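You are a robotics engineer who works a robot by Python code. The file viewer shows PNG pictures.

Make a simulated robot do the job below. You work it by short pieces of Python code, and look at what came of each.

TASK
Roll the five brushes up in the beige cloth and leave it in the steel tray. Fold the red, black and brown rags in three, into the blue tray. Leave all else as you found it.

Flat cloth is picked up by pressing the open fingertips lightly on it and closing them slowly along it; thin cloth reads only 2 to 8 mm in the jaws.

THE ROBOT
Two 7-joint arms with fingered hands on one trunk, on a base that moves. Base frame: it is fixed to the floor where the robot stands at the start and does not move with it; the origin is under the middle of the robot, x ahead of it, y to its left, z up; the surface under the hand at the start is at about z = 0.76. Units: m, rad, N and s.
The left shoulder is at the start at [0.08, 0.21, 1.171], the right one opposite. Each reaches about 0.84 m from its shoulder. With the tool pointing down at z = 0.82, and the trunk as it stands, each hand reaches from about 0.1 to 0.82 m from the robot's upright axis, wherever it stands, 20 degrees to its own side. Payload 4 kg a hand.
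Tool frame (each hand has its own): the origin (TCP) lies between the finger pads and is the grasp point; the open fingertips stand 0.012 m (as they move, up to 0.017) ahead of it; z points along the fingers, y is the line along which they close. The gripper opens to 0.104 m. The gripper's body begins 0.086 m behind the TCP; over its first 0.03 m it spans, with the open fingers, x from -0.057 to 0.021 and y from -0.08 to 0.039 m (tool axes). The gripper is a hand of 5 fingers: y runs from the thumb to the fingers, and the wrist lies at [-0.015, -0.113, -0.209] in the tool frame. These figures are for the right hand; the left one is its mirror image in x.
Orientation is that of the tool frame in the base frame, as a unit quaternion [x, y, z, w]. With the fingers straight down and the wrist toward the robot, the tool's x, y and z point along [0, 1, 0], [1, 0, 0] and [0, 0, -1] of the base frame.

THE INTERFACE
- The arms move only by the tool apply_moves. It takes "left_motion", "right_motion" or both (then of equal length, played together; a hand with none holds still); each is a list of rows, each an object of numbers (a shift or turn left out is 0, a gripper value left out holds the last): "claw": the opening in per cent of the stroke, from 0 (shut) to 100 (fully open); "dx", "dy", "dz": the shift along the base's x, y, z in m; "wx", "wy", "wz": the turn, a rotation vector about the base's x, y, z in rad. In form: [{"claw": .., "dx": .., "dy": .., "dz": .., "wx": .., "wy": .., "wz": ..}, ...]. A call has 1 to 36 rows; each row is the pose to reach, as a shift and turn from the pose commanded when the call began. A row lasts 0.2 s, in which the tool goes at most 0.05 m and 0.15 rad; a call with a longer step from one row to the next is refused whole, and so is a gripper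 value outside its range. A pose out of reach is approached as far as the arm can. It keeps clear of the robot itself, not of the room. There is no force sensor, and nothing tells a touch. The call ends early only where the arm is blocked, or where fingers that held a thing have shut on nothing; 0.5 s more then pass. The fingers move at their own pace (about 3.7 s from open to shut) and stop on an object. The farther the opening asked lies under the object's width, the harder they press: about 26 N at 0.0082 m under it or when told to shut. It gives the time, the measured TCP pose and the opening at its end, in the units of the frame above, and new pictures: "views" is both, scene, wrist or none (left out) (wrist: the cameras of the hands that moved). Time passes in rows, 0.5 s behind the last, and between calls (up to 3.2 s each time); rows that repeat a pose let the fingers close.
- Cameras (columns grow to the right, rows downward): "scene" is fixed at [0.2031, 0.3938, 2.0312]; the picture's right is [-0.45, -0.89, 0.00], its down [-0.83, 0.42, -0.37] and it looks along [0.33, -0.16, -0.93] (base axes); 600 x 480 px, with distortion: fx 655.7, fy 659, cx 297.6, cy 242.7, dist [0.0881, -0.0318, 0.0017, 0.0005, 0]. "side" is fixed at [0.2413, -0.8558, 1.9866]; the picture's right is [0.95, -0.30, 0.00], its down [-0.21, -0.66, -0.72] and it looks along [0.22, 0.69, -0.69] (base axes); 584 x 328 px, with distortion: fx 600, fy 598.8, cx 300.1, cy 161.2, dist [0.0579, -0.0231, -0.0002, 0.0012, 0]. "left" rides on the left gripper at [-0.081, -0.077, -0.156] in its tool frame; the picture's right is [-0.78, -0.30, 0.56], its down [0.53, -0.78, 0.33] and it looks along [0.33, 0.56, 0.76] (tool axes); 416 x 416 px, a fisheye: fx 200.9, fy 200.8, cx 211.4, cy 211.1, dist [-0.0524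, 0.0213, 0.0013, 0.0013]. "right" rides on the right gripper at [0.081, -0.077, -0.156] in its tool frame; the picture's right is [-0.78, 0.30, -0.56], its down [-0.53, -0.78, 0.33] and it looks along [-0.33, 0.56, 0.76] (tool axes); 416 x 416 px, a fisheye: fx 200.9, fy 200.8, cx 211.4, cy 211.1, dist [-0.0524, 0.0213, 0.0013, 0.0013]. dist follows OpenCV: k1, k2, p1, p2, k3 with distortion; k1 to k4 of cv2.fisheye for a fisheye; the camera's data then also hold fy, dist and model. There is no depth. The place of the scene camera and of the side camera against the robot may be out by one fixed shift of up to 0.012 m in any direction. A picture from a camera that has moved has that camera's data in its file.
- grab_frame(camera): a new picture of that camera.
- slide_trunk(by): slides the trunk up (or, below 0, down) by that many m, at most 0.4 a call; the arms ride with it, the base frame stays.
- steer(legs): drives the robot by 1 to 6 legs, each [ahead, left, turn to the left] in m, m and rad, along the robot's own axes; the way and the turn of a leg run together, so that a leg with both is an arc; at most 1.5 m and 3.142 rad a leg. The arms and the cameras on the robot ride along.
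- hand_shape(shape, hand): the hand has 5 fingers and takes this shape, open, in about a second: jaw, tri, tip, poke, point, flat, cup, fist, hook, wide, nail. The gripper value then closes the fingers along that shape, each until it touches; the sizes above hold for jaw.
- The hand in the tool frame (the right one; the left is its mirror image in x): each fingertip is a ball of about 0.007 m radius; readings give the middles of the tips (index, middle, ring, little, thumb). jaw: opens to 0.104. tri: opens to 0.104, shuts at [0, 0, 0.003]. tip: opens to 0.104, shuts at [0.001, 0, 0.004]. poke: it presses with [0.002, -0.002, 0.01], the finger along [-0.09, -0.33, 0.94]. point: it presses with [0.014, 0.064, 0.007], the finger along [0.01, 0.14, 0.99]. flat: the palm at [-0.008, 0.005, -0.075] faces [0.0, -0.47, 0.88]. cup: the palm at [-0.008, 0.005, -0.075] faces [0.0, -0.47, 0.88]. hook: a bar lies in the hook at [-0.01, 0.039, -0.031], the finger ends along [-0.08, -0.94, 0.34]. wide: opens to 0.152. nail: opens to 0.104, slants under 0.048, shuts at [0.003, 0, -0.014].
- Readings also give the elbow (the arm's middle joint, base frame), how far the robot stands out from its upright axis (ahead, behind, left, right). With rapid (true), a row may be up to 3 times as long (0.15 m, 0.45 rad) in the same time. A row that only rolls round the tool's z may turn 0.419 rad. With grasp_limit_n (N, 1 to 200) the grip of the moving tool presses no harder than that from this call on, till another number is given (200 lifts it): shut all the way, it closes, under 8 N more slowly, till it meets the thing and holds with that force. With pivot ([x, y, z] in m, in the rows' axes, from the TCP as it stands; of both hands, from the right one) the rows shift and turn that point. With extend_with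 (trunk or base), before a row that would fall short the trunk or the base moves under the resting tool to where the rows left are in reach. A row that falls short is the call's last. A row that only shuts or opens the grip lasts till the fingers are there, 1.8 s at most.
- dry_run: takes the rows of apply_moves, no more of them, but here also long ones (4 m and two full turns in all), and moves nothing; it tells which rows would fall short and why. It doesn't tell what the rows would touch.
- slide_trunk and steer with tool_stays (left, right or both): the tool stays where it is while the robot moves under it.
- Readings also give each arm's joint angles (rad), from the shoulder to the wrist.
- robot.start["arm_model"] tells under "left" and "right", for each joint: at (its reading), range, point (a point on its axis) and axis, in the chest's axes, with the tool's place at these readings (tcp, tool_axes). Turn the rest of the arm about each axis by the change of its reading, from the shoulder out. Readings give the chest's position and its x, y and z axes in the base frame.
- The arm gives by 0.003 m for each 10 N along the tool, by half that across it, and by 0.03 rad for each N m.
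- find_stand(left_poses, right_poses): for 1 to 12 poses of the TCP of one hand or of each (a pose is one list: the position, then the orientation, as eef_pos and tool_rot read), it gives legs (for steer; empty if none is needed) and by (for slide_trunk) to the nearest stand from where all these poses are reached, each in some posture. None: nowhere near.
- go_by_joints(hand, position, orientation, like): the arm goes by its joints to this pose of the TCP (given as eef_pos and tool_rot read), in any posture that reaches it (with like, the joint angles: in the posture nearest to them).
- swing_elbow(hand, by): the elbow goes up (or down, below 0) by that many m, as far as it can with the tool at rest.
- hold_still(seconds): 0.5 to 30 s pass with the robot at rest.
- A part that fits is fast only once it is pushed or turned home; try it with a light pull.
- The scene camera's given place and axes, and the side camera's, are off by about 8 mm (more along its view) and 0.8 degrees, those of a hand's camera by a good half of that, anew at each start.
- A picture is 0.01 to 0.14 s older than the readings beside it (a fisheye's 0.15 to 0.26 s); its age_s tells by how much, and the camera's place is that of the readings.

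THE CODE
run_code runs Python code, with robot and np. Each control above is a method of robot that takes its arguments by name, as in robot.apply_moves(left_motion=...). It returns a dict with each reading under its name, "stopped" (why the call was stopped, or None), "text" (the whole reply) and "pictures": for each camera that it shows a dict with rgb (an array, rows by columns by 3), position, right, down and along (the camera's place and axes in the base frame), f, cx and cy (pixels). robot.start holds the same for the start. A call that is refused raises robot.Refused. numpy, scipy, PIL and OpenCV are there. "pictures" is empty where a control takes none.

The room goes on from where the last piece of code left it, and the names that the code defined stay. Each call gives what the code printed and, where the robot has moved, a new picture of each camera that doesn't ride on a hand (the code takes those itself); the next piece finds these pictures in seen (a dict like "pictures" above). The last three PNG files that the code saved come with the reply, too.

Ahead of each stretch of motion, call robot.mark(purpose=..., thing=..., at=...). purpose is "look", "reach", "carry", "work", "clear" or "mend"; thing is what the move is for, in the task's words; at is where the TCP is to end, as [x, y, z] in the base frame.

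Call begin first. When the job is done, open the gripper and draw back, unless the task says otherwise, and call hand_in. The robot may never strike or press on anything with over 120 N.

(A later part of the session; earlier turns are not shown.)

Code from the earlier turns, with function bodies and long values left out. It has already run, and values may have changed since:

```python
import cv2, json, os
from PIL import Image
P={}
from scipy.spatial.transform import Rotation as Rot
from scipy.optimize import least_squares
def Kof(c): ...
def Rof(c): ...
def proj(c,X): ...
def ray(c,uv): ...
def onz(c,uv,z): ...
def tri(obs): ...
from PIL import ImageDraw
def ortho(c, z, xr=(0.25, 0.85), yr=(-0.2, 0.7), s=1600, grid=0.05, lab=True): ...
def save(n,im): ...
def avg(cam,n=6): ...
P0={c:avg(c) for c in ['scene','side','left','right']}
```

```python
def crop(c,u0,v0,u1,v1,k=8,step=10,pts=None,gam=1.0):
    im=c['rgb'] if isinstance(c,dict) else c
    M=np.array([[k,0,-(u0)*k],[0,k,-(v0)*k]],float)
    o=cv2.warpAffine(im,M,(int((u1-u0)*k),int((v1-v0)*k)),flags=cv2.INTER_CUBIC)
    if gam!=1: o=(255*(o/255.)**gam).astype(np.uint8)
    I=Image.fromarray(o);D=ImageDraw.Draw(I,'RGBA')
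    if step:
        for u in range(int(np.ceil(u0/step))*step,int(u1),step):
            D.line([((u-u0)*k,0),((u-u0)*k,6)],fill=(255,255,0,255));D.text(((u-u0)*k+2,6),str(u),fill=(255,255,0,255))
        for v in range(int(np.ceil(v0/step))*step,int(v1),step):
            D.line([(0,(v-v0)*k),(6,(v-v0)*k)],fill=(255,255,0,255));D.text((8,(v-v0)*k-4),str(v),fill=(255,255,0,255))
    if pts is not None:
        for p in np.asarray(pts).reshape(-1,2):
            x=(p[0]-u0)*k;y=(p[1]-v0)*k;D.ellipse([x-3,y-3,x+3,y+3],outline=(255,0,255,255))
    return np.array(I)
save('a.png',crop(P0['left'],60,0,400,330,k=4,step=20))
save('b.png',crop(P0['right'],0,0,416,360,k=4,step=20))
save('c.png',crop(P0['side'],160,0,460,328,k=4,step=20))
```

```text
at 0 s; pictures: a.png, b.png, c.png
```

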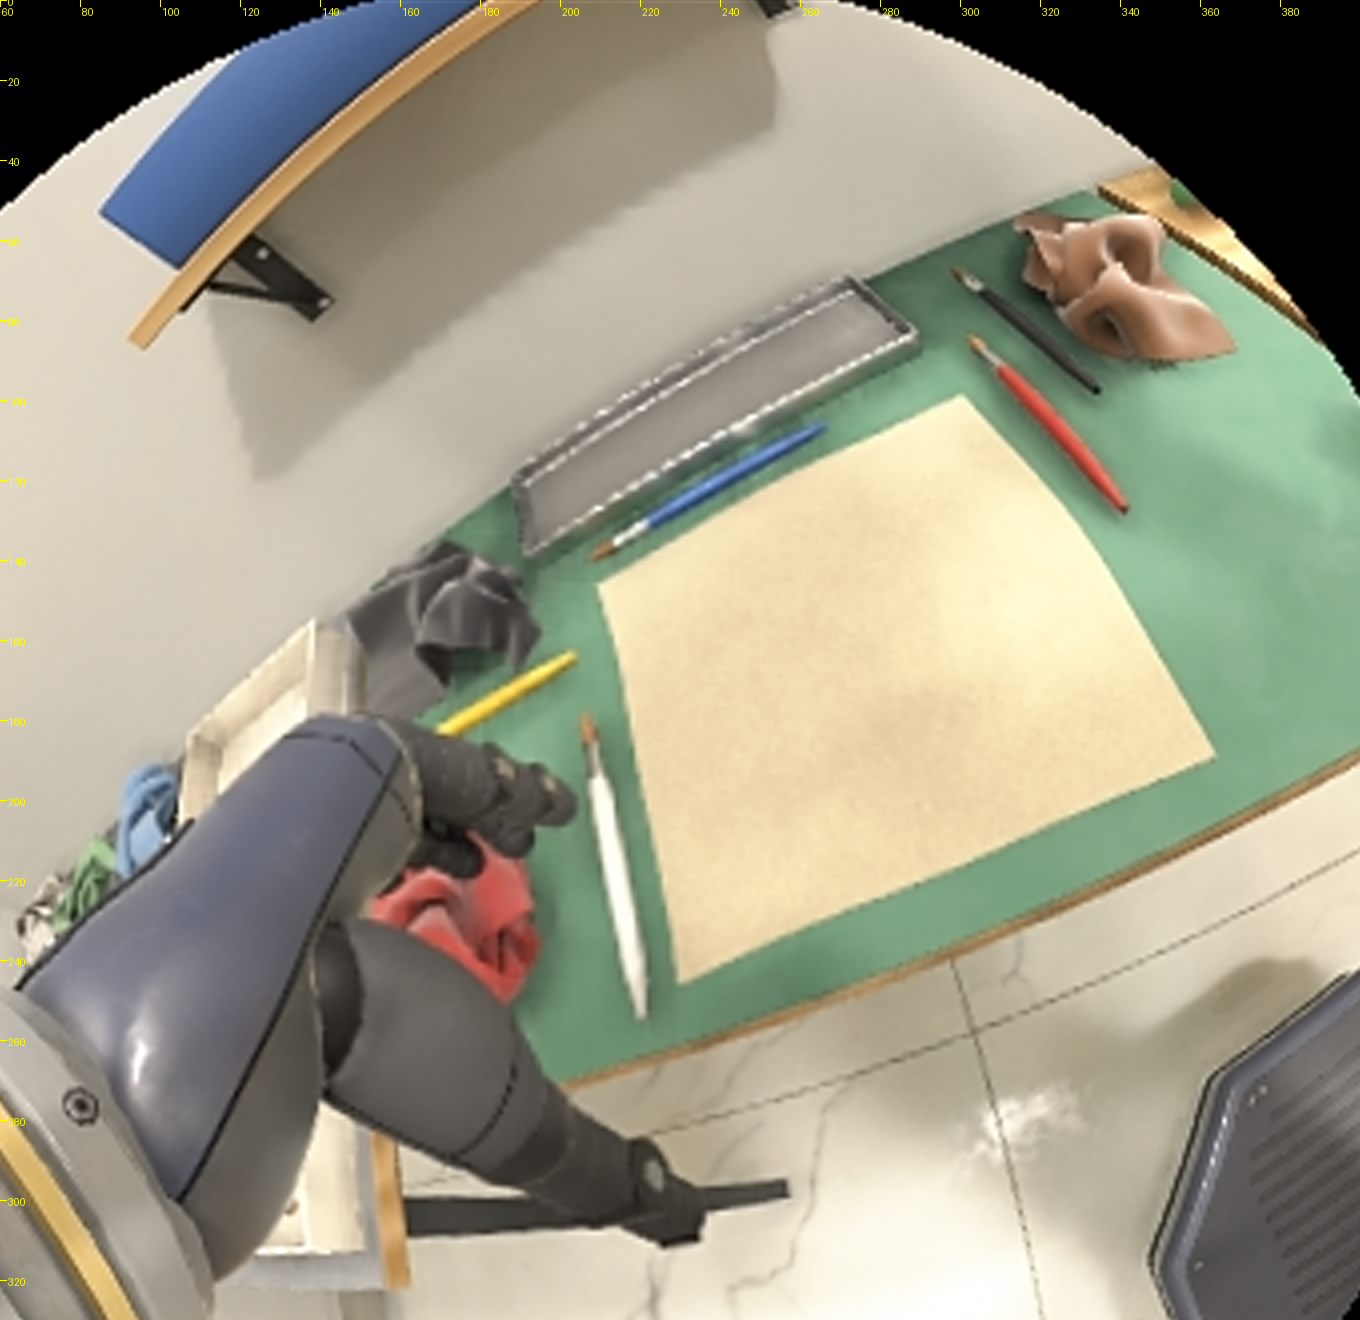

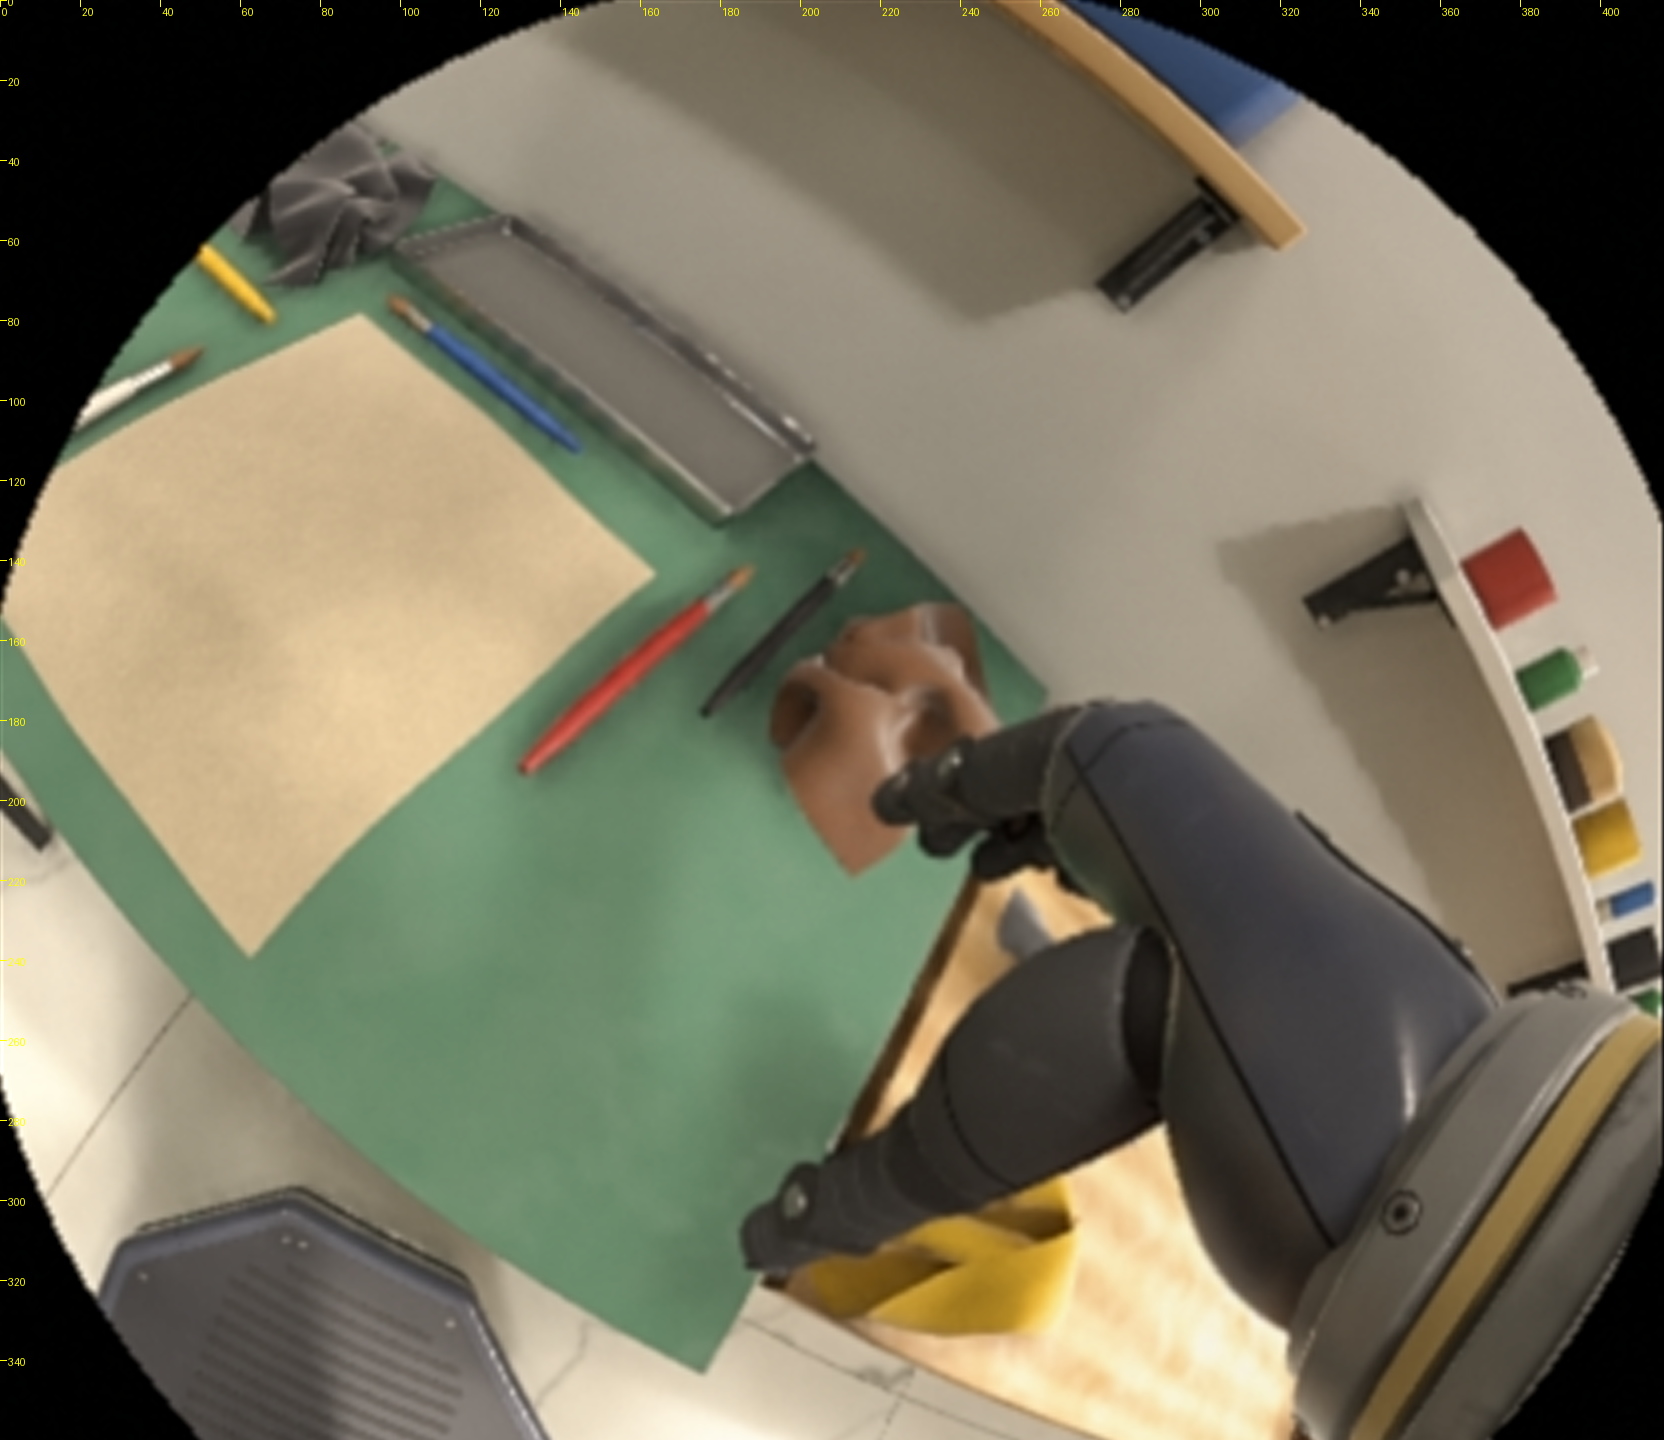

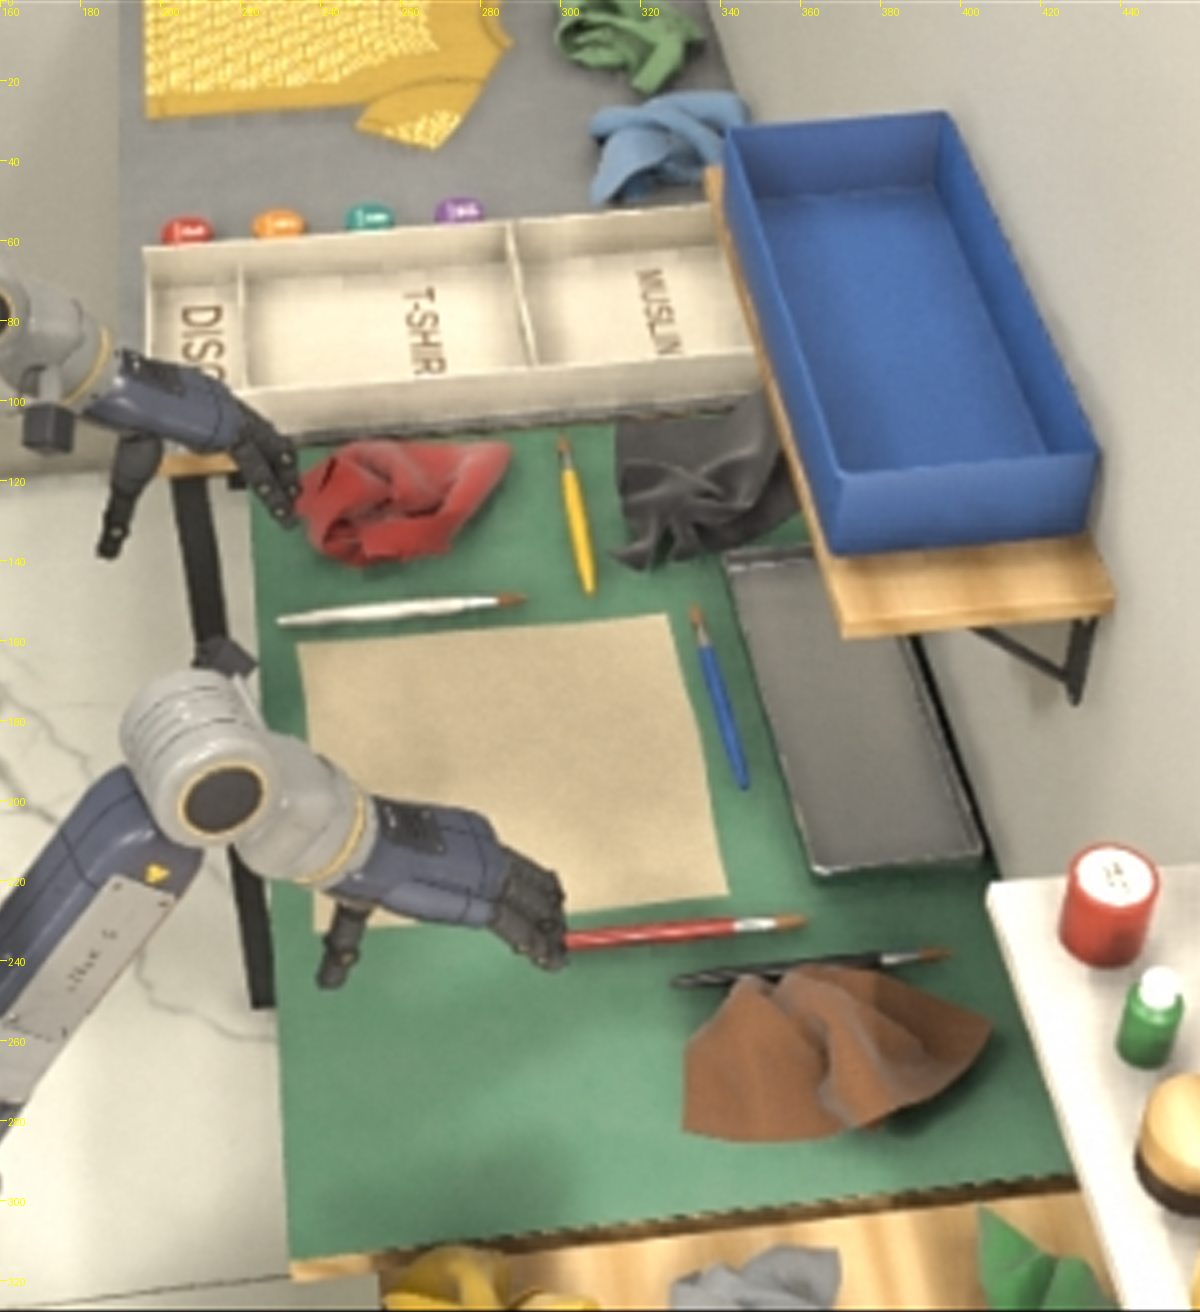

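```python
sc=dict(cFL=(609,792),cFR=(986,689),cNR=(1109,1061),blE=(858,686),blT=(601,761),yeE=(594,871),yeT=(316,945),whE=(680,1210),whT=(611,933),reE=(1089,856),reT=(1012,615),bkE=(1105,724),bkT=(1024,497),brC=(1254,697),tNR=(1463,999),tFR=(1212,392),sFR=(1153,366),sFL=(371,570),sBR=(1070,151),bBL=(380,256),bBR=(997,106),bFR=(1078,318),bFL=(438,479),stNL=(533,733),stNR=(967,605),stFR=(917,474),stFL=(492,590),wFL=(1392,264),can=(1449,134),cap=(1559,101))
sd=dict(cFL=(667,613),cFR=(729,893),cNR=(314,931),cNL=(297,644),blE=(744,789),blT=(694,603),yeE=(591,596),yeT=(562,435),whE=(277,622),whT=(528,598),reT=(810,920),bkE=(671,982),bkT=(953,953),brC=(682,1130),tNR=(291,1263),sFR=(843,624),sBR=(1113,597),sFL=(706,169),bBL=(945,112),bBR=(1099,451),bFR=(838,474),bFL=(728,128),stNR=(815,872),stFR=(983,852),stNL=(724,553),wFL=(990,884),can=(1112,880),cap=(1161,983),Lth=(109,547),Rth=(331,976))
lf=dict(cFL=(597,584),cFR=(963,394),cNR=(1217,755),cNL=(680,984),blE=(827,427),blT=(590,559),yeE=(577,656),whE=(641,1018),whT=(587,712),reE=(1127,511),reT=(968,335),bkE=(1100,391),bkT=(952,268),brC=(1237,349),sFL=(128,340),bFL=(100,213),stNL=(526,553),stNR=(917,334),stFR=(850,276),stFL=(513,480),tFR=(1085,190),Lth=(678,1216),Lix=(555,803))
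rt=dict(cFL=(360,313),cFR=(657,574),cNR=(250,958),blE=(580,450),blT=(388,298),yeE=(274,320),whT=(204,350),reE=(521,770),reT=(753,567),bkE=(704,714),bkT=(865,550),brC=(853,876),tNR=(705,1373),tFR=(1049,692),sFR=(1305,231),stNR=(731,515),stFR=(816,445),wFL=(1418,499),Rth=(770,1240),Rix=(894,802))
OBS={'scene':{k:(np.array(v)+.5)/3-.5 for k,v in sc.items()},'side':{k:np.array(v)/4+[160,0] for k,v in sd.items()},'left':{k:np.array(v)/4+[60,0] for k,v in lf.items()},'right':{k:np.array(v)/4. for k,v in rt.items()}}
S=robot.start
def tipw(S,h,i): return np.array(S[h+'_eef_pos'])+Rot.from_quat(S[h+'_tool_rot']).apply(S[h+'_fingertips'][i])
known={'Lth':tipw(S,'left',4),'Rth':tipw(S,'right',4),'Lix':tipw(S,'left',0),'Rix':tipw(S,'right',0)}
def corr(c,p):
    # p: rotvec and shift, in the camera's own axes
    R=Rof(c);R2=Rot.from_rotvec(p[:3]).as_matrix().T@R
    d=dict(c);d['right'],d['down'],d['along']=R2;d['position']=np.array(c['position'])+R.T@p[3:];return d
cams=['scene','side','left','right']
names=sorted({k for c in cams for k in OBS[c]}-set(known))
X0=np.array([tri([(P0[c],OBS[c][k]) for c in cams if k in OBS[c]])[0] for k in names])
def res(x):
    r=[];X=dict(zip(names,x[25:].reshape(-1,3)));X.update(known)
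    for i,c in enumerate(cams):
        p=x[6*i:6*i+6];cc=corr(P0[c],p)
        ks=list(OBS[c]);e=proj(cc,[X[k] for k in ks])-np.array([OBS[c][k] for k in ks])
        w=np.array([(1.5 if c in('left','right') else 0.8) if k in known else 0.5 for k in ks])
        r+=list((e/w[:,None]).ravel())
        r+=list(p[:3]/(0.009 if i<2 else 0.005))+list(p[3:]/(0.009 if i<2 else 0.003))
    for k in['cFL','cFR','cNR','cNL']: r.append((X[k][2]-x[24]-0.001)/0.0005)
    for k in['tNR','tFR']: r.append((X[k][2]-x[24])/0.0005)
    return np.array(r)
sol=least_squares(res,np.r_[np.zeros(24),0.76,X0.ravel()],loss='soft_l1')
print(np.sqrt(np.mean(sol.fun**2)),'table',sol.x[24])
CAL={c:sol.x[6*i:6*i+6] for i,c in enumerate(cams)};print(CAL)
X=dict(zip(names,sol.x[25:].reshape(-1,3)))
for k in names: print(k,X[k])
for c in cams:
    cc=corr(P0[c],CAL[c]);print(c,{k:(proj(cc,known[k])[0]-OBS[c][k]).round(1) for k in known if k in OBS[c]})
cov=np.linalg.inv(sol.jac.T@sol.jac);print('sd table',np.sqrt(cov[24,24]),np.sqrt(np.diag(cov))[25:].reshape(-1,3)[names.index('cFL')])
```

```text
2.407751899086726 table 0.7561248215796927
{'scene': array([ 0.0058,  0.0143, -0.003 , -0.0024, -0.0038, -0.001 ]), 'side': array([-0.0106, -0.0078, -0.0006,  0.0104, -0.0002, -0.001 ]), 'left': array([ 0.0002,  0.0014, -0.0001,  0.0034, -0.0004, -0.0068]), 'right': array([-0.001 , -0.002 ,  0.0086, -0.0032, -0.0012,  0.0049])}
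bBL [0.8784 0.3449 1.147 ]
bBR [0.819  0.0068 1.1498]
bFL [0.7411 0.3688 1.1475]
bFR [0.6797 0.0321 1.1501]
bkE [0.5895 0.0147 0.7616]
bkT [ 0.7703 -0.0179  0.7642]
blE [0.6926 0.1566 0.7621]
blT [0.7212 0.3389 0.7627]
brC [ 0.5614 -0.0892  0.7586]
cFL [0.701  0.3429 0.7571]
cFR [0.652  0.0754 0.7572]
cNL [0.4324 0.3931 0.7571]
cNR [0.3833 0.1266 0.7572]
can [ 0.7153 -0.2344  1.105 ]
cap [ 0.705  -0.2993  1.1096]
reE [0.5104 0.0716 0.7613]
reT [0.6919 0.0344 0.7641]
sBR [ 0.8138 -0.0431  1.0888]
sFL [0.7447 0.4185 1.0847]
sFR [ 0.6672 -0.0173  1.0876]
stFL [0.8702 0.3573 0.77  ]
stFR [0.8176 0.0464 0.7748]
stNL [0.7558 0.3729 0.7759]
stNR [0.7074 0.0629 0.7743]
tFR [ 0.7898 -0.1883  0.7562]
tNR [ 0.3162 -0.1038  0.756 ]
wFL [ 0.6832 -0.1829  1.0545]
whE [0.4235 0.4154 0.7626]
whT [0.6062 0.3825 0.7623]
yeE [0.6528 0.3747 0.7604]
yeT [0.6872 0.5582 0.7604]
scene {}
side {'Lth': array([-0.4,  0.5]), 'Rth': array([-0.1, -0.1])}
left {'Lth': array([-0.7, -0.6]), 'Lix': array([0.3, 0.4])}
right {'Rth': array([ 1.1, -1.2]), 'Rix': array([-0.5,  1. ])}
sd table 0.0022901798432661594 [0.0025 0.0018 0.0023]
at 0 s; pictures: none, as the robot has not moved
```

```python
X.update(known)
for c in cams:
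    cc=corr(P0[c],CAL[c]);print(c,{k:(proj(cc,X[k])[0]-OBS[c][k]).round(1).tolist() for k in OBS[c] if np.abs(proj(cc,X[k])[0]-OBS[c][k]).max()>0.8})
def ang(a,b): d=X[b]-X[a];return np.degrees(np.arctan2(d[1],d[0]))
print(ang('tNR','tFR'),ang('sFR','sFL')-90,ang('bFR','bFL')-90,ang('cNR','cNL')-90,ang('cFR','cFL')-90,ang('cNR','cFR'),ang('cNL','cFL'),ang('stNR','stNL')-90)
```

```text
scene {'wFL': [-4.1, 0.4]}
side {}
left {'stFL': [0.3, -0.9]}
right {'stFR': [0.4, 0.9], 'wFL': [7.1, 16.0], 'Rth': [1.1, -1.2], 'Rix': [-0.5, 1.0]}
-10.119799938189985 -10.074838157444319 -10.329174403574655 -10.421600673513268 -10.378271978900173 -10.786876808728282 -10.570666203252879 -8.879171841049299
at 0 s; pictures: none, as the robot has not moved
```

```python
OBS['right'].pop('wFL')
sol=least_squares(res,sol.x,loss='soft_l1')
print(np.sqrt(np.mean(sol.fun**2)),'table',sol.x[24])
CAL={c:sol.x[6*i:6*i+6] for i,c in enumerate(cams)};print(CAL)
X=dict(zip(names,sol.x[25:].reshape(-1,3)))
TH=np.radians(-10.2)
RT=Rot.from_euler('z',TH)
OT=np.array([0.0,0.0,0.0])
OT=RT.apply([0,0.30,0])   # table frame origin: 0.30 m to the left along the table
def T2B(p): return RT.apply(np.asarray(p,float))+OT
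def B2T(p): return RT.inv().apply(np.asarray(p,float)-OT)
for k in names: print(k,B2T(X[k]))
def camT(c,name):
    d=corr(c,CAL[name]);d['position']=B2T(d['position'])
    for k in('right','down','along'): d[k]=RT.inv().apply(d[k])
    d['name']=name
    return d
def shot(name,n=3): return camT(avg(name,n),name)
ZT=0.756
C0={c:camT(P0[c],c) for c in cams}
save('a.png',ortho(C0['scene'],ZT,(0.27,0.87),(-0.42,0.42),s=2000))
save('b.png',ortho(C0['side'],ZT,(0.27,0.87),(-0.42,0.42),s=2000))
print(B2T([0,0,0]))
```

```text
0.5539847859808082 table 0.7559314031599114
{'scene': array([ 0.0073,  0.0122, -0.0023,  0.0004, -0.0018, -0.0021]), 'side': array([-0.0099, -0.0057, -0.001 ,  0.007 ,  0.001 , -0.0007]), 'left': array([ 0.0001,  0.0013, -0.    ,  0.0034, -0.0004, -0.0068]), 'right': array([-0.0024, -0.0028,  0.0075, -0.003 , -0.002 ,  0.005 ])}
bBL [0.8032 0.1946 1.1475]
bBR [ 0.804  -0.1489  1.1504]
bFL [0.6636 0.1938 1.1476]
bFR [ 0.6624 -0.1487  1.1505]
bkE [ 0.5774 -0.181   0.7617]
bkT [ 0.7613 -0.1811  0.7641]
blE [ 0.6539 -0.0232  0.7619]
blT [0.6501 0.1615 0.7622]
brC [ 0.5682 -0.2883  0.7586]
cFL [0.6293 0.1618 0.7569]
cFR [ 0.6283 -0.1103  0.757 ]
cNL [0.356  0.1635 0.7569]
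cNR [ 0.3548 -0.1075  0.757 ]
can [ 0.7445 -0.4045  1.1054]
cap [ 0.7457 -0.4702  1.1099]
reE [ 0.4895 -0.139   0.7616]
reT [ 0.6748 -0.1436  0.7641]
sBR [ 0.8077 -0.1989  1.0893]
sFL [0.6585 0.2436 1.0848]
sFR [ 0.6592 -0.1988  1.0875]
stFL [0.7939 0.206  0.7696]
stFR [ 0.7965 -0.1095  0.7747]
stNL [0.6781 0.201  0.7756]
stNR [ 0.6849 -0.1128  0.7742]
tFR [ 0.8108 -0.3455  0.756 ]
tNR [ 0.3294 -0.3463  0.7558]
wFL [ 0.7003 -0.3642  1.0598]
whE [0.3433 0.1841 0.7622]
whT [0.529 0.184 0.762]
yeE [0.5763 0.1846 0.76  ]
yeT [0.5778 0.3716 0.7599]
[ 0.  -0.3  0. ]
at 0 s; pictures: a.png, b.png
```

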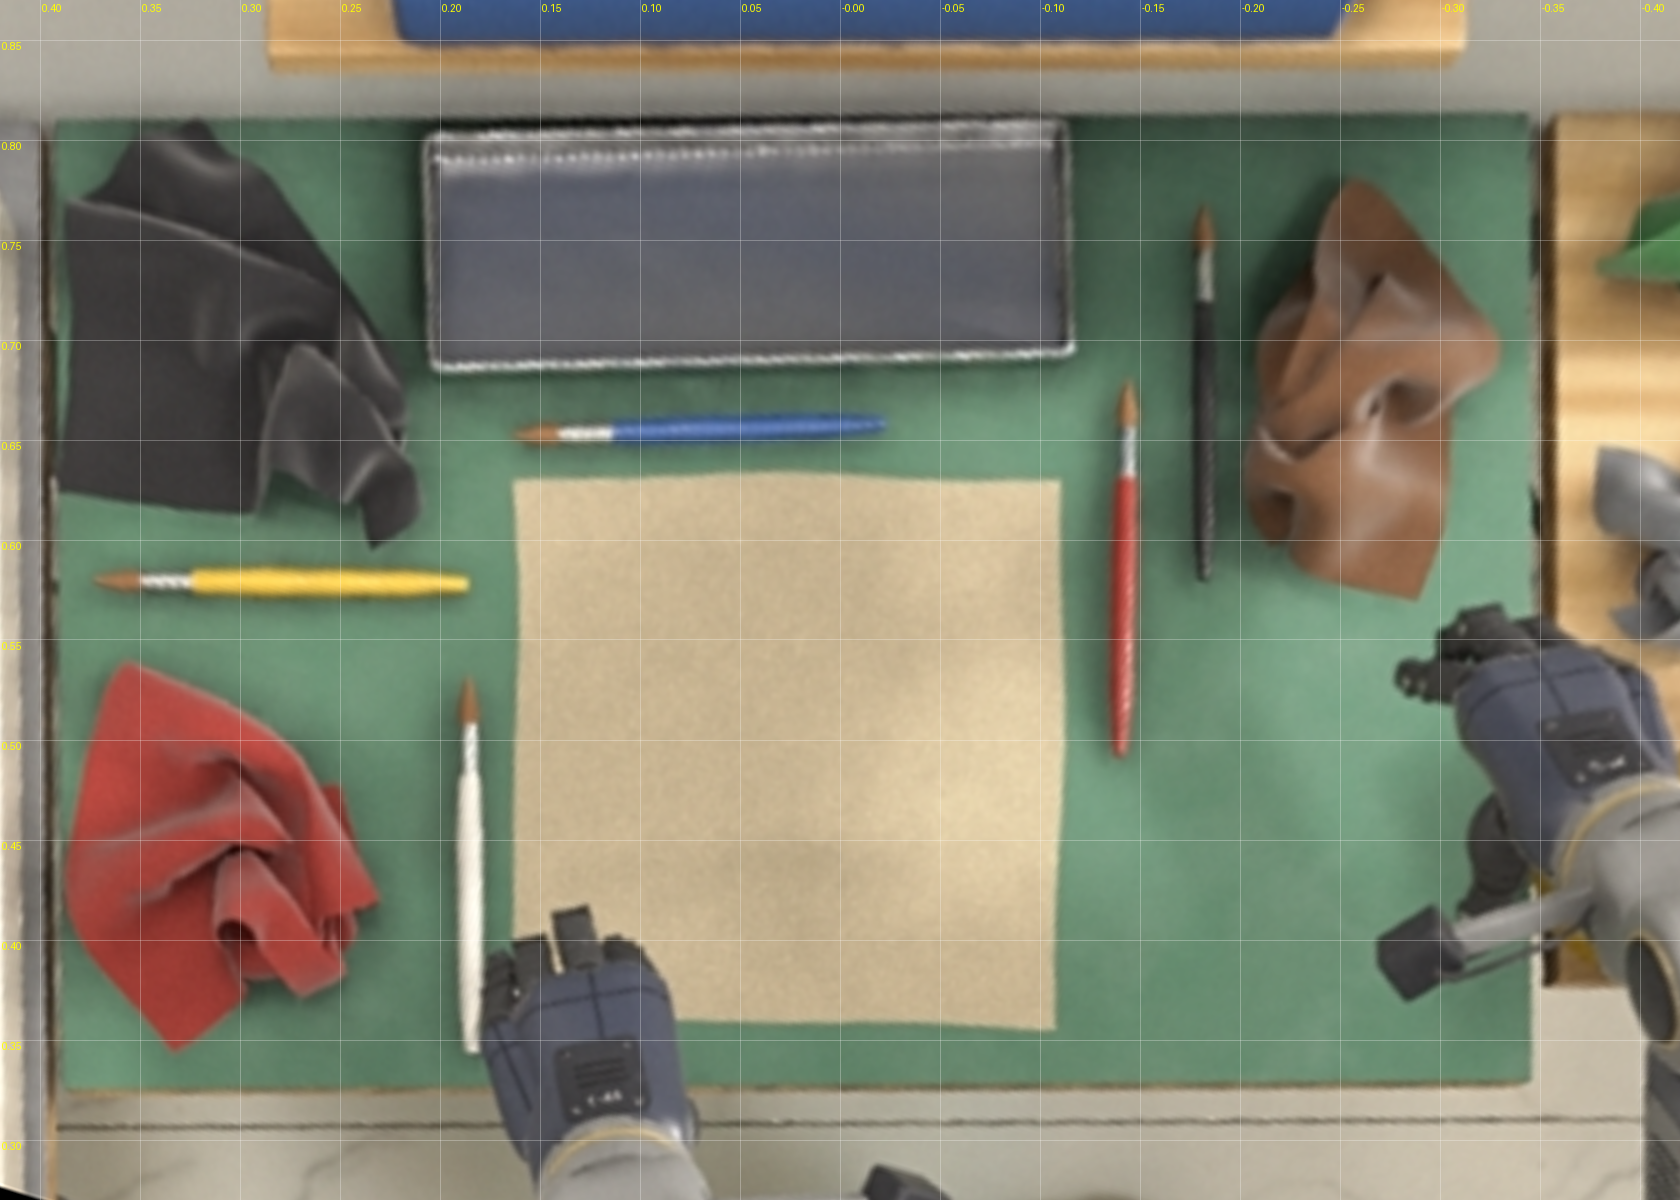

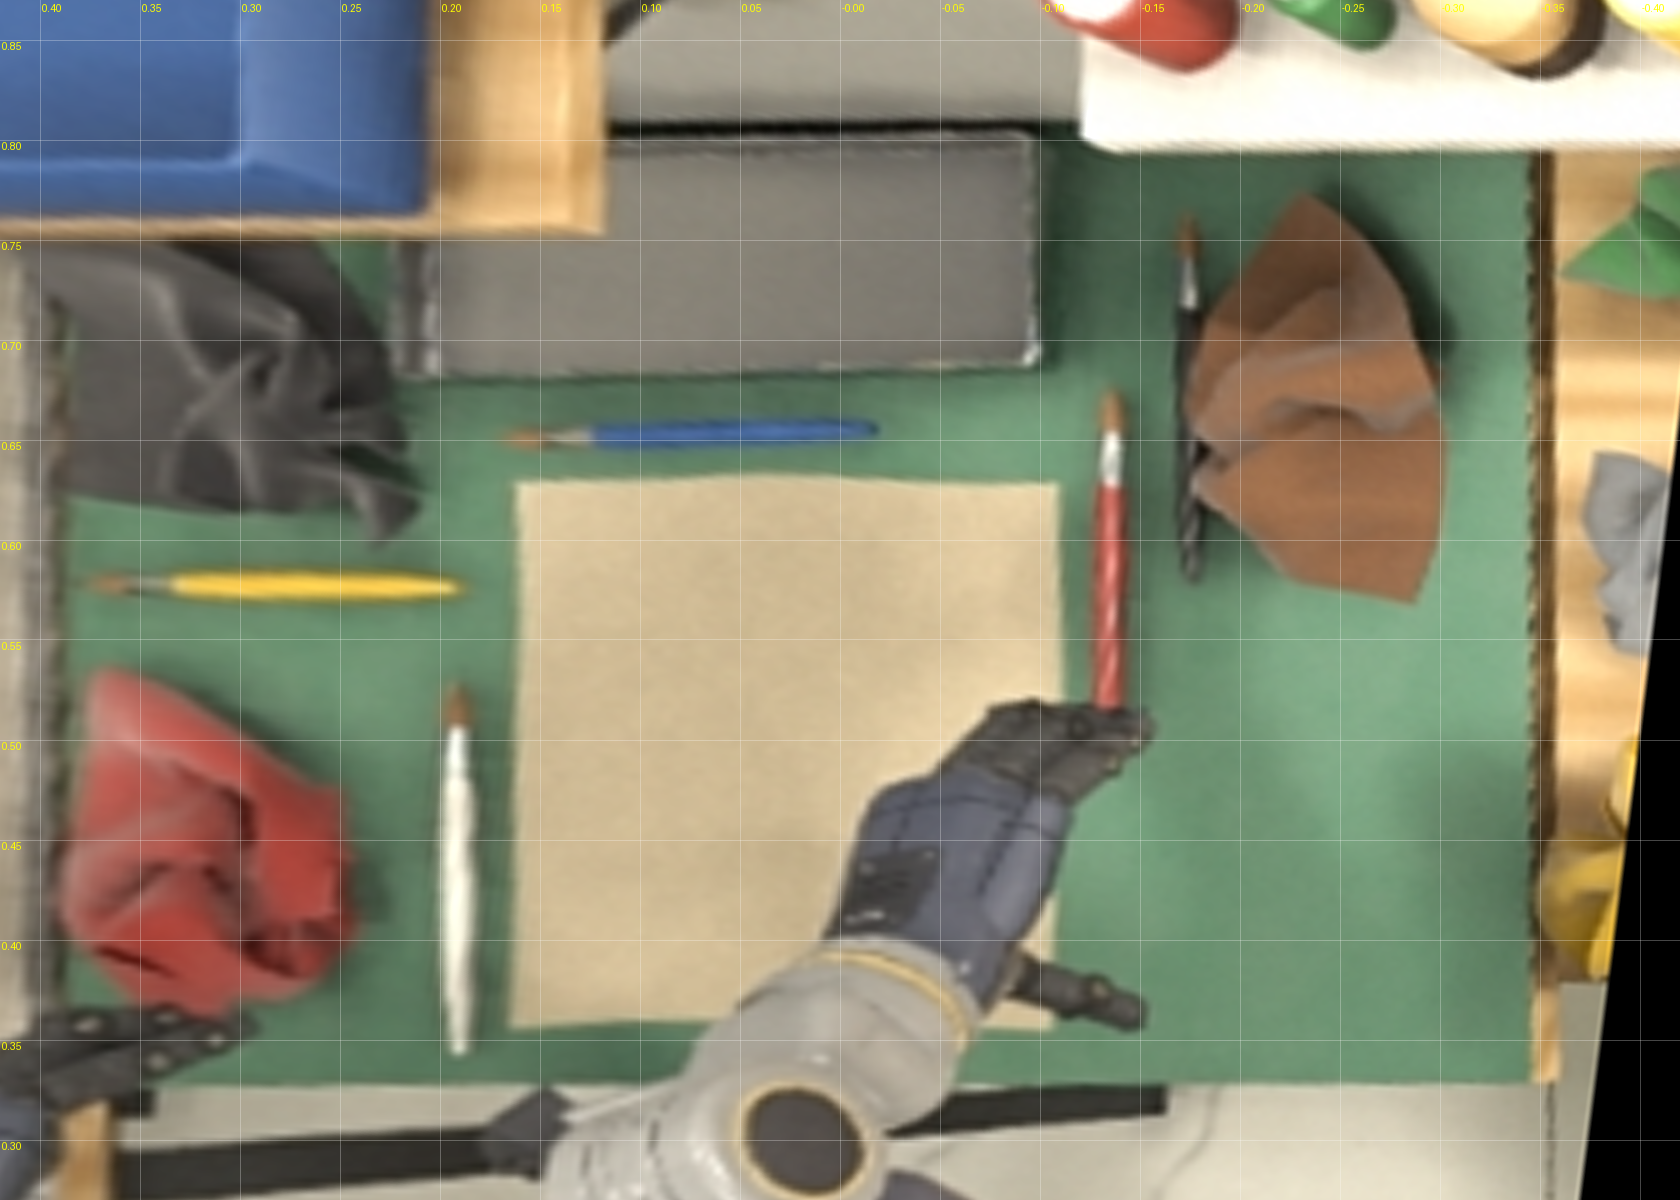

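```python
Cs=shot('scene',10);Cd=shot('side',10)
a=crop(Cs,75,195,205,305,k=6,gam=0.55);b=crop(Cs,95,320,225,430,k=6);c=crop(Cs,325,140,455,250,k=6)
d=crop(Cd,210,85,370,165,k=6,gam=0.7)
save('a.png',np.hstack([a,b]));save('b.png',np.hstack([c,crop(Cd,300,200,430,310,k=6)]));save('c.png',d)
```

```text
at 0 s; pictures: a.png, b.png, c.png
```

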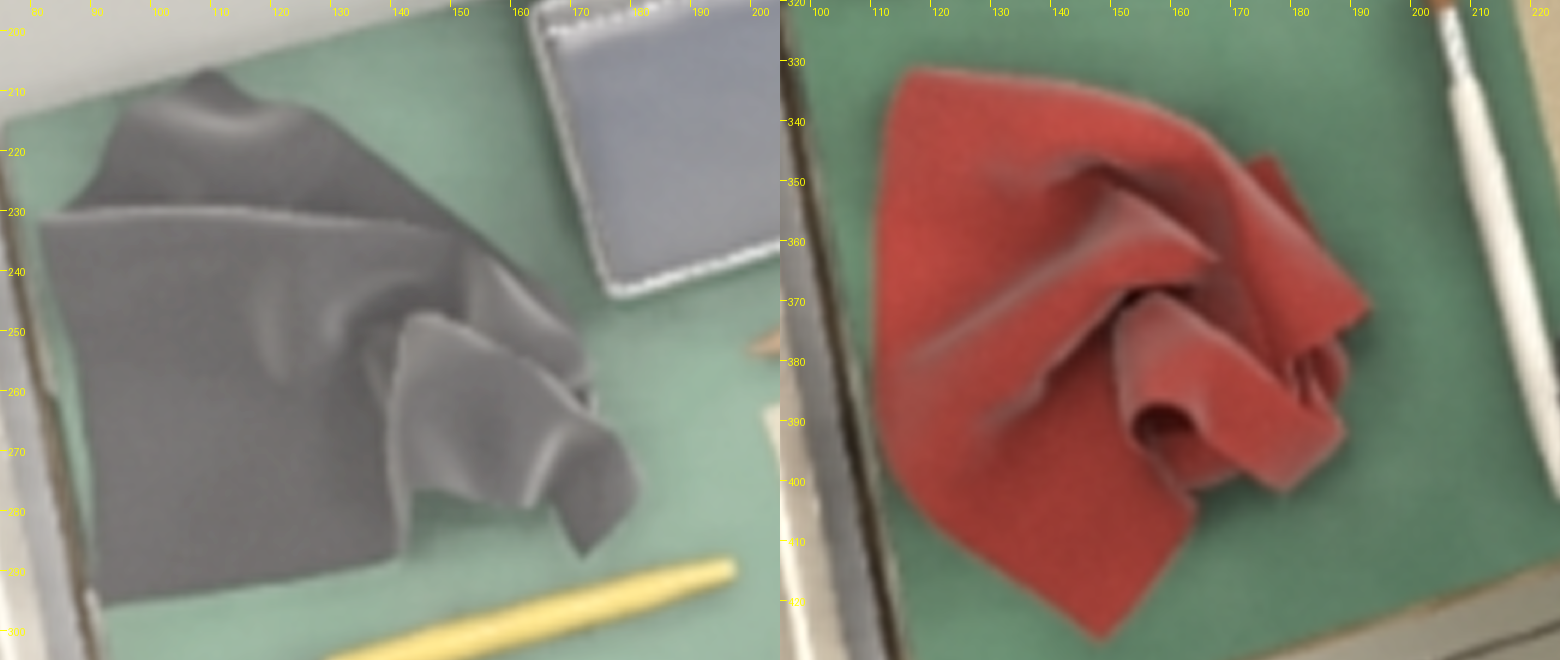

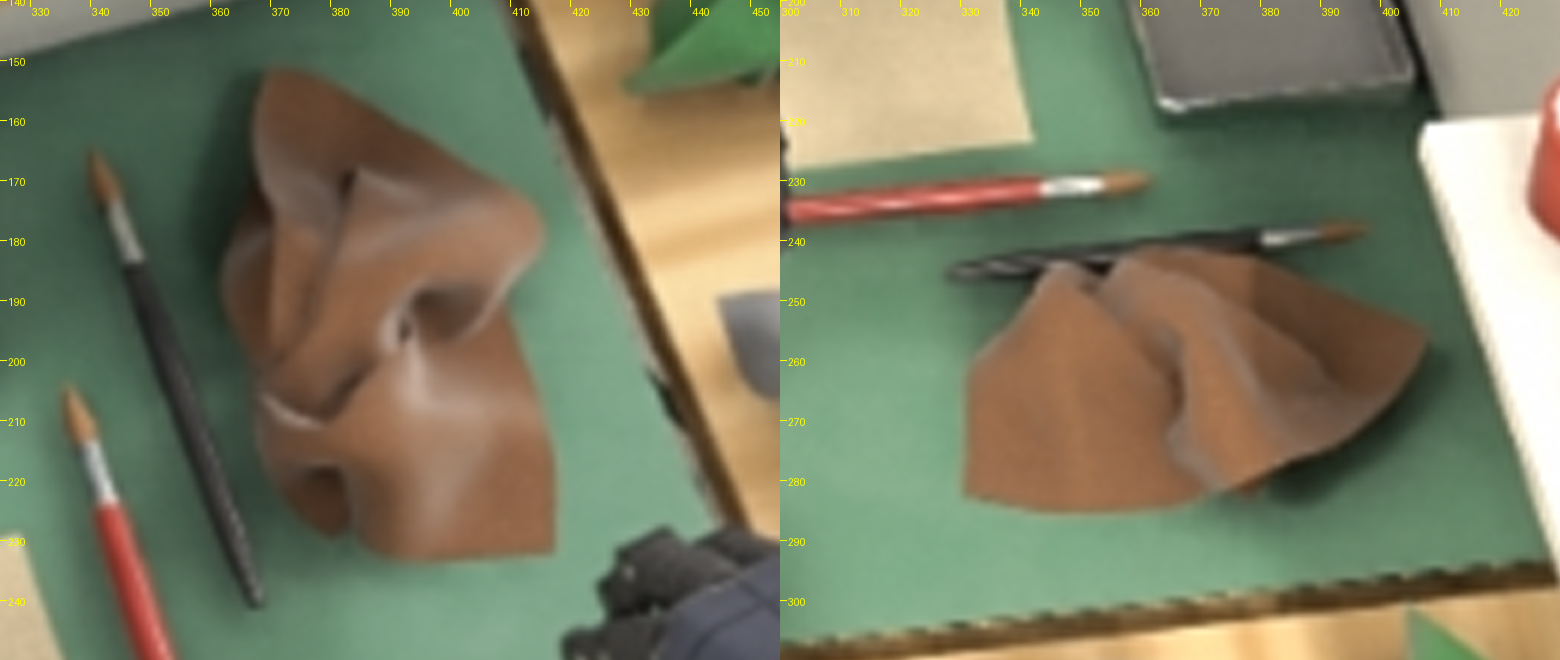

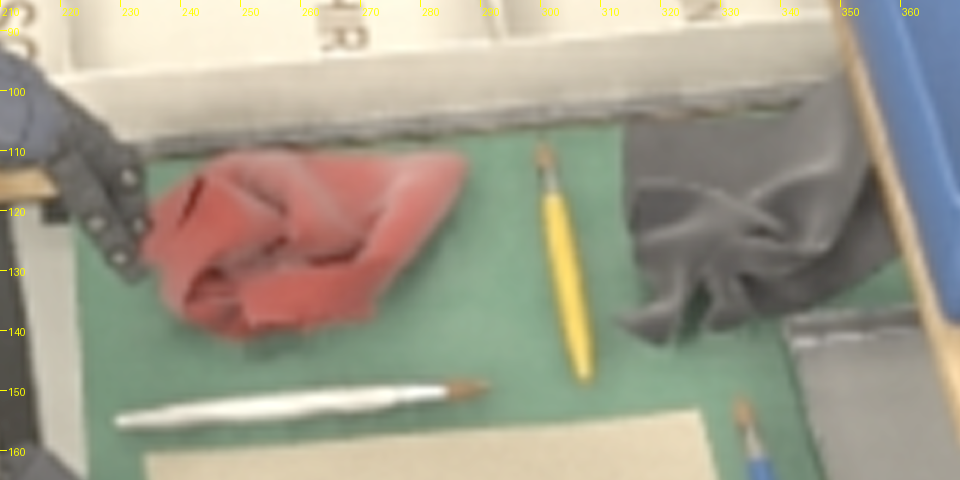

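```python
AM=robot.start['arm_model']
R0=Rot.from_matrix(np.array([[0,1,0],[1,0,0],[0,0,-1.]]).T)
def ori(yaw=0,pitch=0,roll=0): return Rot.from_euler('ZYX',[yaw,pitch,roll],degrees=True)*R0
def ypr(R): return (R*R0.inv()).as_euler('ZYX',degrees=True)
def fk(h,q):
    m=AM[h];R=np.eye(3);t=np.zeros(3);pts=[];axs=[]
    for i in range(7):
        p=R@np.array(m['point'][i])+t;a=R@np.array(m['axis'][i]);a/=np.linalg.norm(a)
        pts.append(p);axs.append(a)
        Ri=Rot.from_rotvec(a*(q[i]-m['at'][i])).as_matrix()
        R=Ri@R;t=Ri@(t-p)+p
    return R@np.array(m['tcp'])+t,R@np.array(m['tool_axes']).T,np.array(pts),np.array(axs)
def ik(h,p,R,chest,q0=None,w=0.02):
    m=AM[h];rg=np.array(m['range']);q0=np.array(m['at'] if q0 is None else q0)
    def f(q):
        a,b,_,_=fk(h,q)
        return np.r_[(a+chest-p)*10,Rot.from_matrix(b@R.as_matrix().T).as_rotvec()*2,w*(q-q0)]
    s=least_squares(f,np.clip(q0,rg[:,0]+.03,rg[:,1]-.03),bounds=(rg[:,0]+.02,rg[:,1]-.02))
    e=f(s.x);return s.x,np.linalg.norm(e[:3])/10,np.linalg.norm(e[3:6])/2,fk(h,s.x)[2]+chest
tests=[('right',[0.655,-0.181,0.765],ori(90)),('right',[0.57,-0.141,0.765],ori(90)),('right',[0.652,0.06,0.765],ori(0)),('left',[0.43,0.184,0.765],ori(-90)),('left',[0.577,0.27,0.765],ori(0)),('left',[0.36,0.13,0.765],ori(-20)),('left',[0.57,0.13,0.79],ori(-20,30)),('right',[0.74,0.045,0.775],ori(0,-20)),('left',[0.735,0.14,1.11],ori(-60,0)),('left',[0.735,0.14,1.2],ori(-90,0)),('left',[0.64,0.37,0.765],ori(0,0))]
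for ch in ([0.06,0.02,1.17],[0.09,0.02,1.17],[0.09,0.02,1.25]):
    print(ch)
    for h,p,R in tests:
        q,e,a,pts=ik(h,np.array(p),R,np.array(ch));print('  ',h,p,ypr(R).round(),'err %.3f %.3f'%(e,a),q.round(2),'elbow',pts[3].round(2))
print(B2T(tri([(corr(P0['side'],CAL['side']),(75,80)),(corr(P0['side'],CAL['side']),(75.1,80))])[0]) if 0 else '')
print(B2T(onz(corr(P0['side'],CAL['side']),[(75,78)],1.5)),B2T(onz(corr(P0['side'],CAL['side']),[(75,78)],1.45)))
```

```text
[0.06, 0.02, 1.17]
   right [0.655, -0.181, 0.765] [90.  0.  0.] err 0.000 0.001 [ 0.02  1.06  0.83  0.45 -0.11 -1.63 -1.96] elbow [ 0.39 -0.18  1.01]
   right [0.57, -0.141, 0.765] [90.  0.  0.] err 0.000 0.000 [-0.27  0.72  0.78  1.09  0.13 -1.87 -1.86] elbow [ 0.31 -0.13  0.94]
   right [0.652, 0.06, 0.765] [0. 0. 0.] err 0.000 0.000 [-0.87  0.74  0.68  1.02 -0.65 -1.02  0.36] elbow [ 0.25 -0.04  0.94]
   left [0.43, 0.184, 0.765] [-90.   0.   0.] err 0.000 0.000 [ 1.25  0.46 -1.36  1.68  1.09 -1.62 -1.32] elbow [0.16 0.36 0.9 ]
   left [0.577, 0.27, 0.765] [0. 0. 0.] err 0.000 0.000 [ 1.08  0.44 -1.21  1.62  0.3  -1.14  0.2 ] elbow [0.18 0.35 0.9 ]
   left [0.36, 0.13, 0.765] [-20.   0.   0.] err 0.000 0.000 [ 0.71 -0.73 -0.57  2.21  0.04 -1.05 -0.72] elbow [-0.03  0.1   0.96]
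   left [0.57, 0.13, 0.79] [-20.  30.  -0.] err 0.000 0.000 [ 0.36  0.91 -1.08  1.2   0.74 -1.57  0.27] elbow [0.35 0.33 0.98]
   right [0.74, 0.045, 0.775] [  0. -20.   0.] err 0.000 0.000 [-0.74  0.75  0.6   0.83 -0.89 -0.57  0.59] elbow [ 0.27 -0.05  0.94]
   left [0.735, 0.14, 1.11] [-60.   0.   0.] err 0.000 0.001 [ 0.19  1.64 -0.67  0.49  1.25 -1.58 -0.79] elbow [0.43 0.3  1.18]
   left [0.735, 0.14, 1.2] [-90.   0.   0.] err 0.026 0.147 [ 0.07  1.93 -0.56  0.05  1.26 -1.77 -1.36] elbow [0.42 0.26 1.26]
   left [0.64, 0.37, 0.765] [0. 0. 0.] err 0.000 0.000 [ 0.98  0.7  -1.04  1.25  0.6  -1.   -0.01] elbow [0.23 0.39 0.94]
[0.09, 0.02, 1.17]
   right [0.655, -0.181, 0.765] [90.  0.  0.] err 0.000 0.000 [-0.06  0.93  0.78  0.71 -0.01 -1.75 -1.95] elbow [ 0.4  -0.16  0.98]
   right [0.57, -0.141, 0.765] [90.  0.  0.] err 0.000 0.000 [-0.33  0.62  0.8   1.24  0.19 -1.92 -1.84] elbow [ 0.32 -0.13  0.92]
   right [0.652, 0.06, 0.765] [0. 0. 0.] err 0.000 0.000 [-0.96  0.66  0.7   1.15 -0.63 -1.07  0.37] elbow [ 0.26 -0.04  0.92]
   left [0.43, 0.184, 0.765] [-90.   0.   0.] err 0.000 0.000 [ 1.48  0.41 -1.54  1.78  1.06 -1.65 -1.33] elbow [0.16 0.35 0.89]
   left [0.577, 0.27, 0.765] [0. 0. 0.] err 0.000 0.000 [ 1.25  0.32 -1.29  1.73  0.25 -1.17  0.11] elbow [0.18 0.32 0.88]
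   left [0.36, 0.13, 0.765] [-20.   0.   0.] err 0.000 0.000 [ 0.64 -0.86 -0.47  2.26  0.09 -0.97 -0.79] elbow [-0.03  0.09  0.99]
   left [0.57, 0.13, 0.79] [-20.  30.  -0.] err 0.000 0.000 [ 0.42  0.84 -1.12  1.34  0.71 -1.62  0.32] elbow [0.36 0.33 0.96]
   right [0.74, 0.045, 0.775] [  0. -20.   0.] err 0.000 0.000 [-0.84  0.66  0.64  0.98 -0.84 -0.62  0.56] elbow [ 0.27 -0.06  0.92]
   left [0.735, 0.14, 1.11] [-60.   0.   0.] err 0.000 0.000 [ 0.28  1.56 -0.69  0.75  1.28 -1.62 -0.66] elbow [0.45 0.32 1.15]
   left [0.735, 0.14, 1.2] [-90.   0.   0.] err 0.014 0.077 [ 0.07  1.94 -0.56  0.05  1.26 -1.85 -1.34] elbow [0.45 0.26 1.26]
   left [0.64, 0.37, 0.765] [0. 0. 0.] err 0.000 0.000 [ 1.09  0.62 -1.08  1.38  0.57 -1.04 -0.04] elbow [0.23 0.39 0.92]
[0.09, 0.02, 1.25]
   right [0.655, -0.181, 0.765] [90.  0.  0.] err 0.000 0.001 [ 0.04  0.94  0.86  0.38 -0.11 -1.48 -2.05] elbow [ 0.4  -0.18  1.06]
   right [0.57, -0.141, 0.765] [90.  0.  0.] err 0.000 0.000 [-0.3   0.58  0.84  1.02  0.17 -1.7  -1.96] elbow [ 0.31 -0.13  0.99]
   right [0.652, 0.06, 0.765] [0. 0. 0.] err 0.000 0.000 [-0.92  0.62  0.71  0.93 -0.68 -0.84  0.5 ] elbow [ 0.26 -0.06  1.  ]
   left [0.43, 0.184, 0.765] [-90.   0.   0.] err 0.000 0.000 [ 1.58  0.37 -1.71  1.57  1.02 -1.45 -1.51] elbow [0.15 0.34 0.97]
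   left [0.577, 0.27, 0.765] [0. 0. 0.] err 0.000 0.000 [ 1.32  0.2  -1.32  1.52  0.2  -0.92 -0.01] elbow [0.16 0.29 0.96]
   left [0.36, 0.13, 0.765] [-20.   0.   0.] err 0.000 0.000 [ 0.68 -0.81 -0.38  1.99  0.26 -0.77 -0.97] elbow [-0.01  0.09  1.06]
   left [0.57, 0.13, 0.79] [-20.  30.  -0.] err 0.000 0.000 [ 0.41  0.74 -1.16  1.18  0.64 -1.41  0.26] elbow [0.34 0.32 1.02]
   right [0.74, 0.045, 0.775] [  0. -20.   0.] err 0.000 0.000 [-0.72  0.65  0.52  0.68 -1.13 -0.45  0.97] elbow [ 0.29 -0.07  1.  ]
   left [0.735, 0.14, 1.11] [-60.   0.   0.] err 0.000 0.000 [ 0.32  1.38 -0.74  0.87  1.25 -1.52 -0.68] elbow [0.44 0.33 1.18]
   left [0.735, 0.14, 1.2] [-90.   0.   0.] err 0.002 0.012 [ 0.06  1.81 -0.57  0.05  1.25 -1.81 -1.42] elbow [0.46 0.26 1.31]
   left [0.64, 0.37, 0.765] [0. 0. 0.] err 0.000 0.000 [ 1.06  0.56 -1.11  1.17  0.57 -0.81 -0.12] elbow [0.23 0.37 0.99]

[[ 0.1771 -0.4156  1.5   ]] [[ 0.1546 -0.3451  1.45  ]]
at 0 s; pictures: none, as the robot has not moved
```

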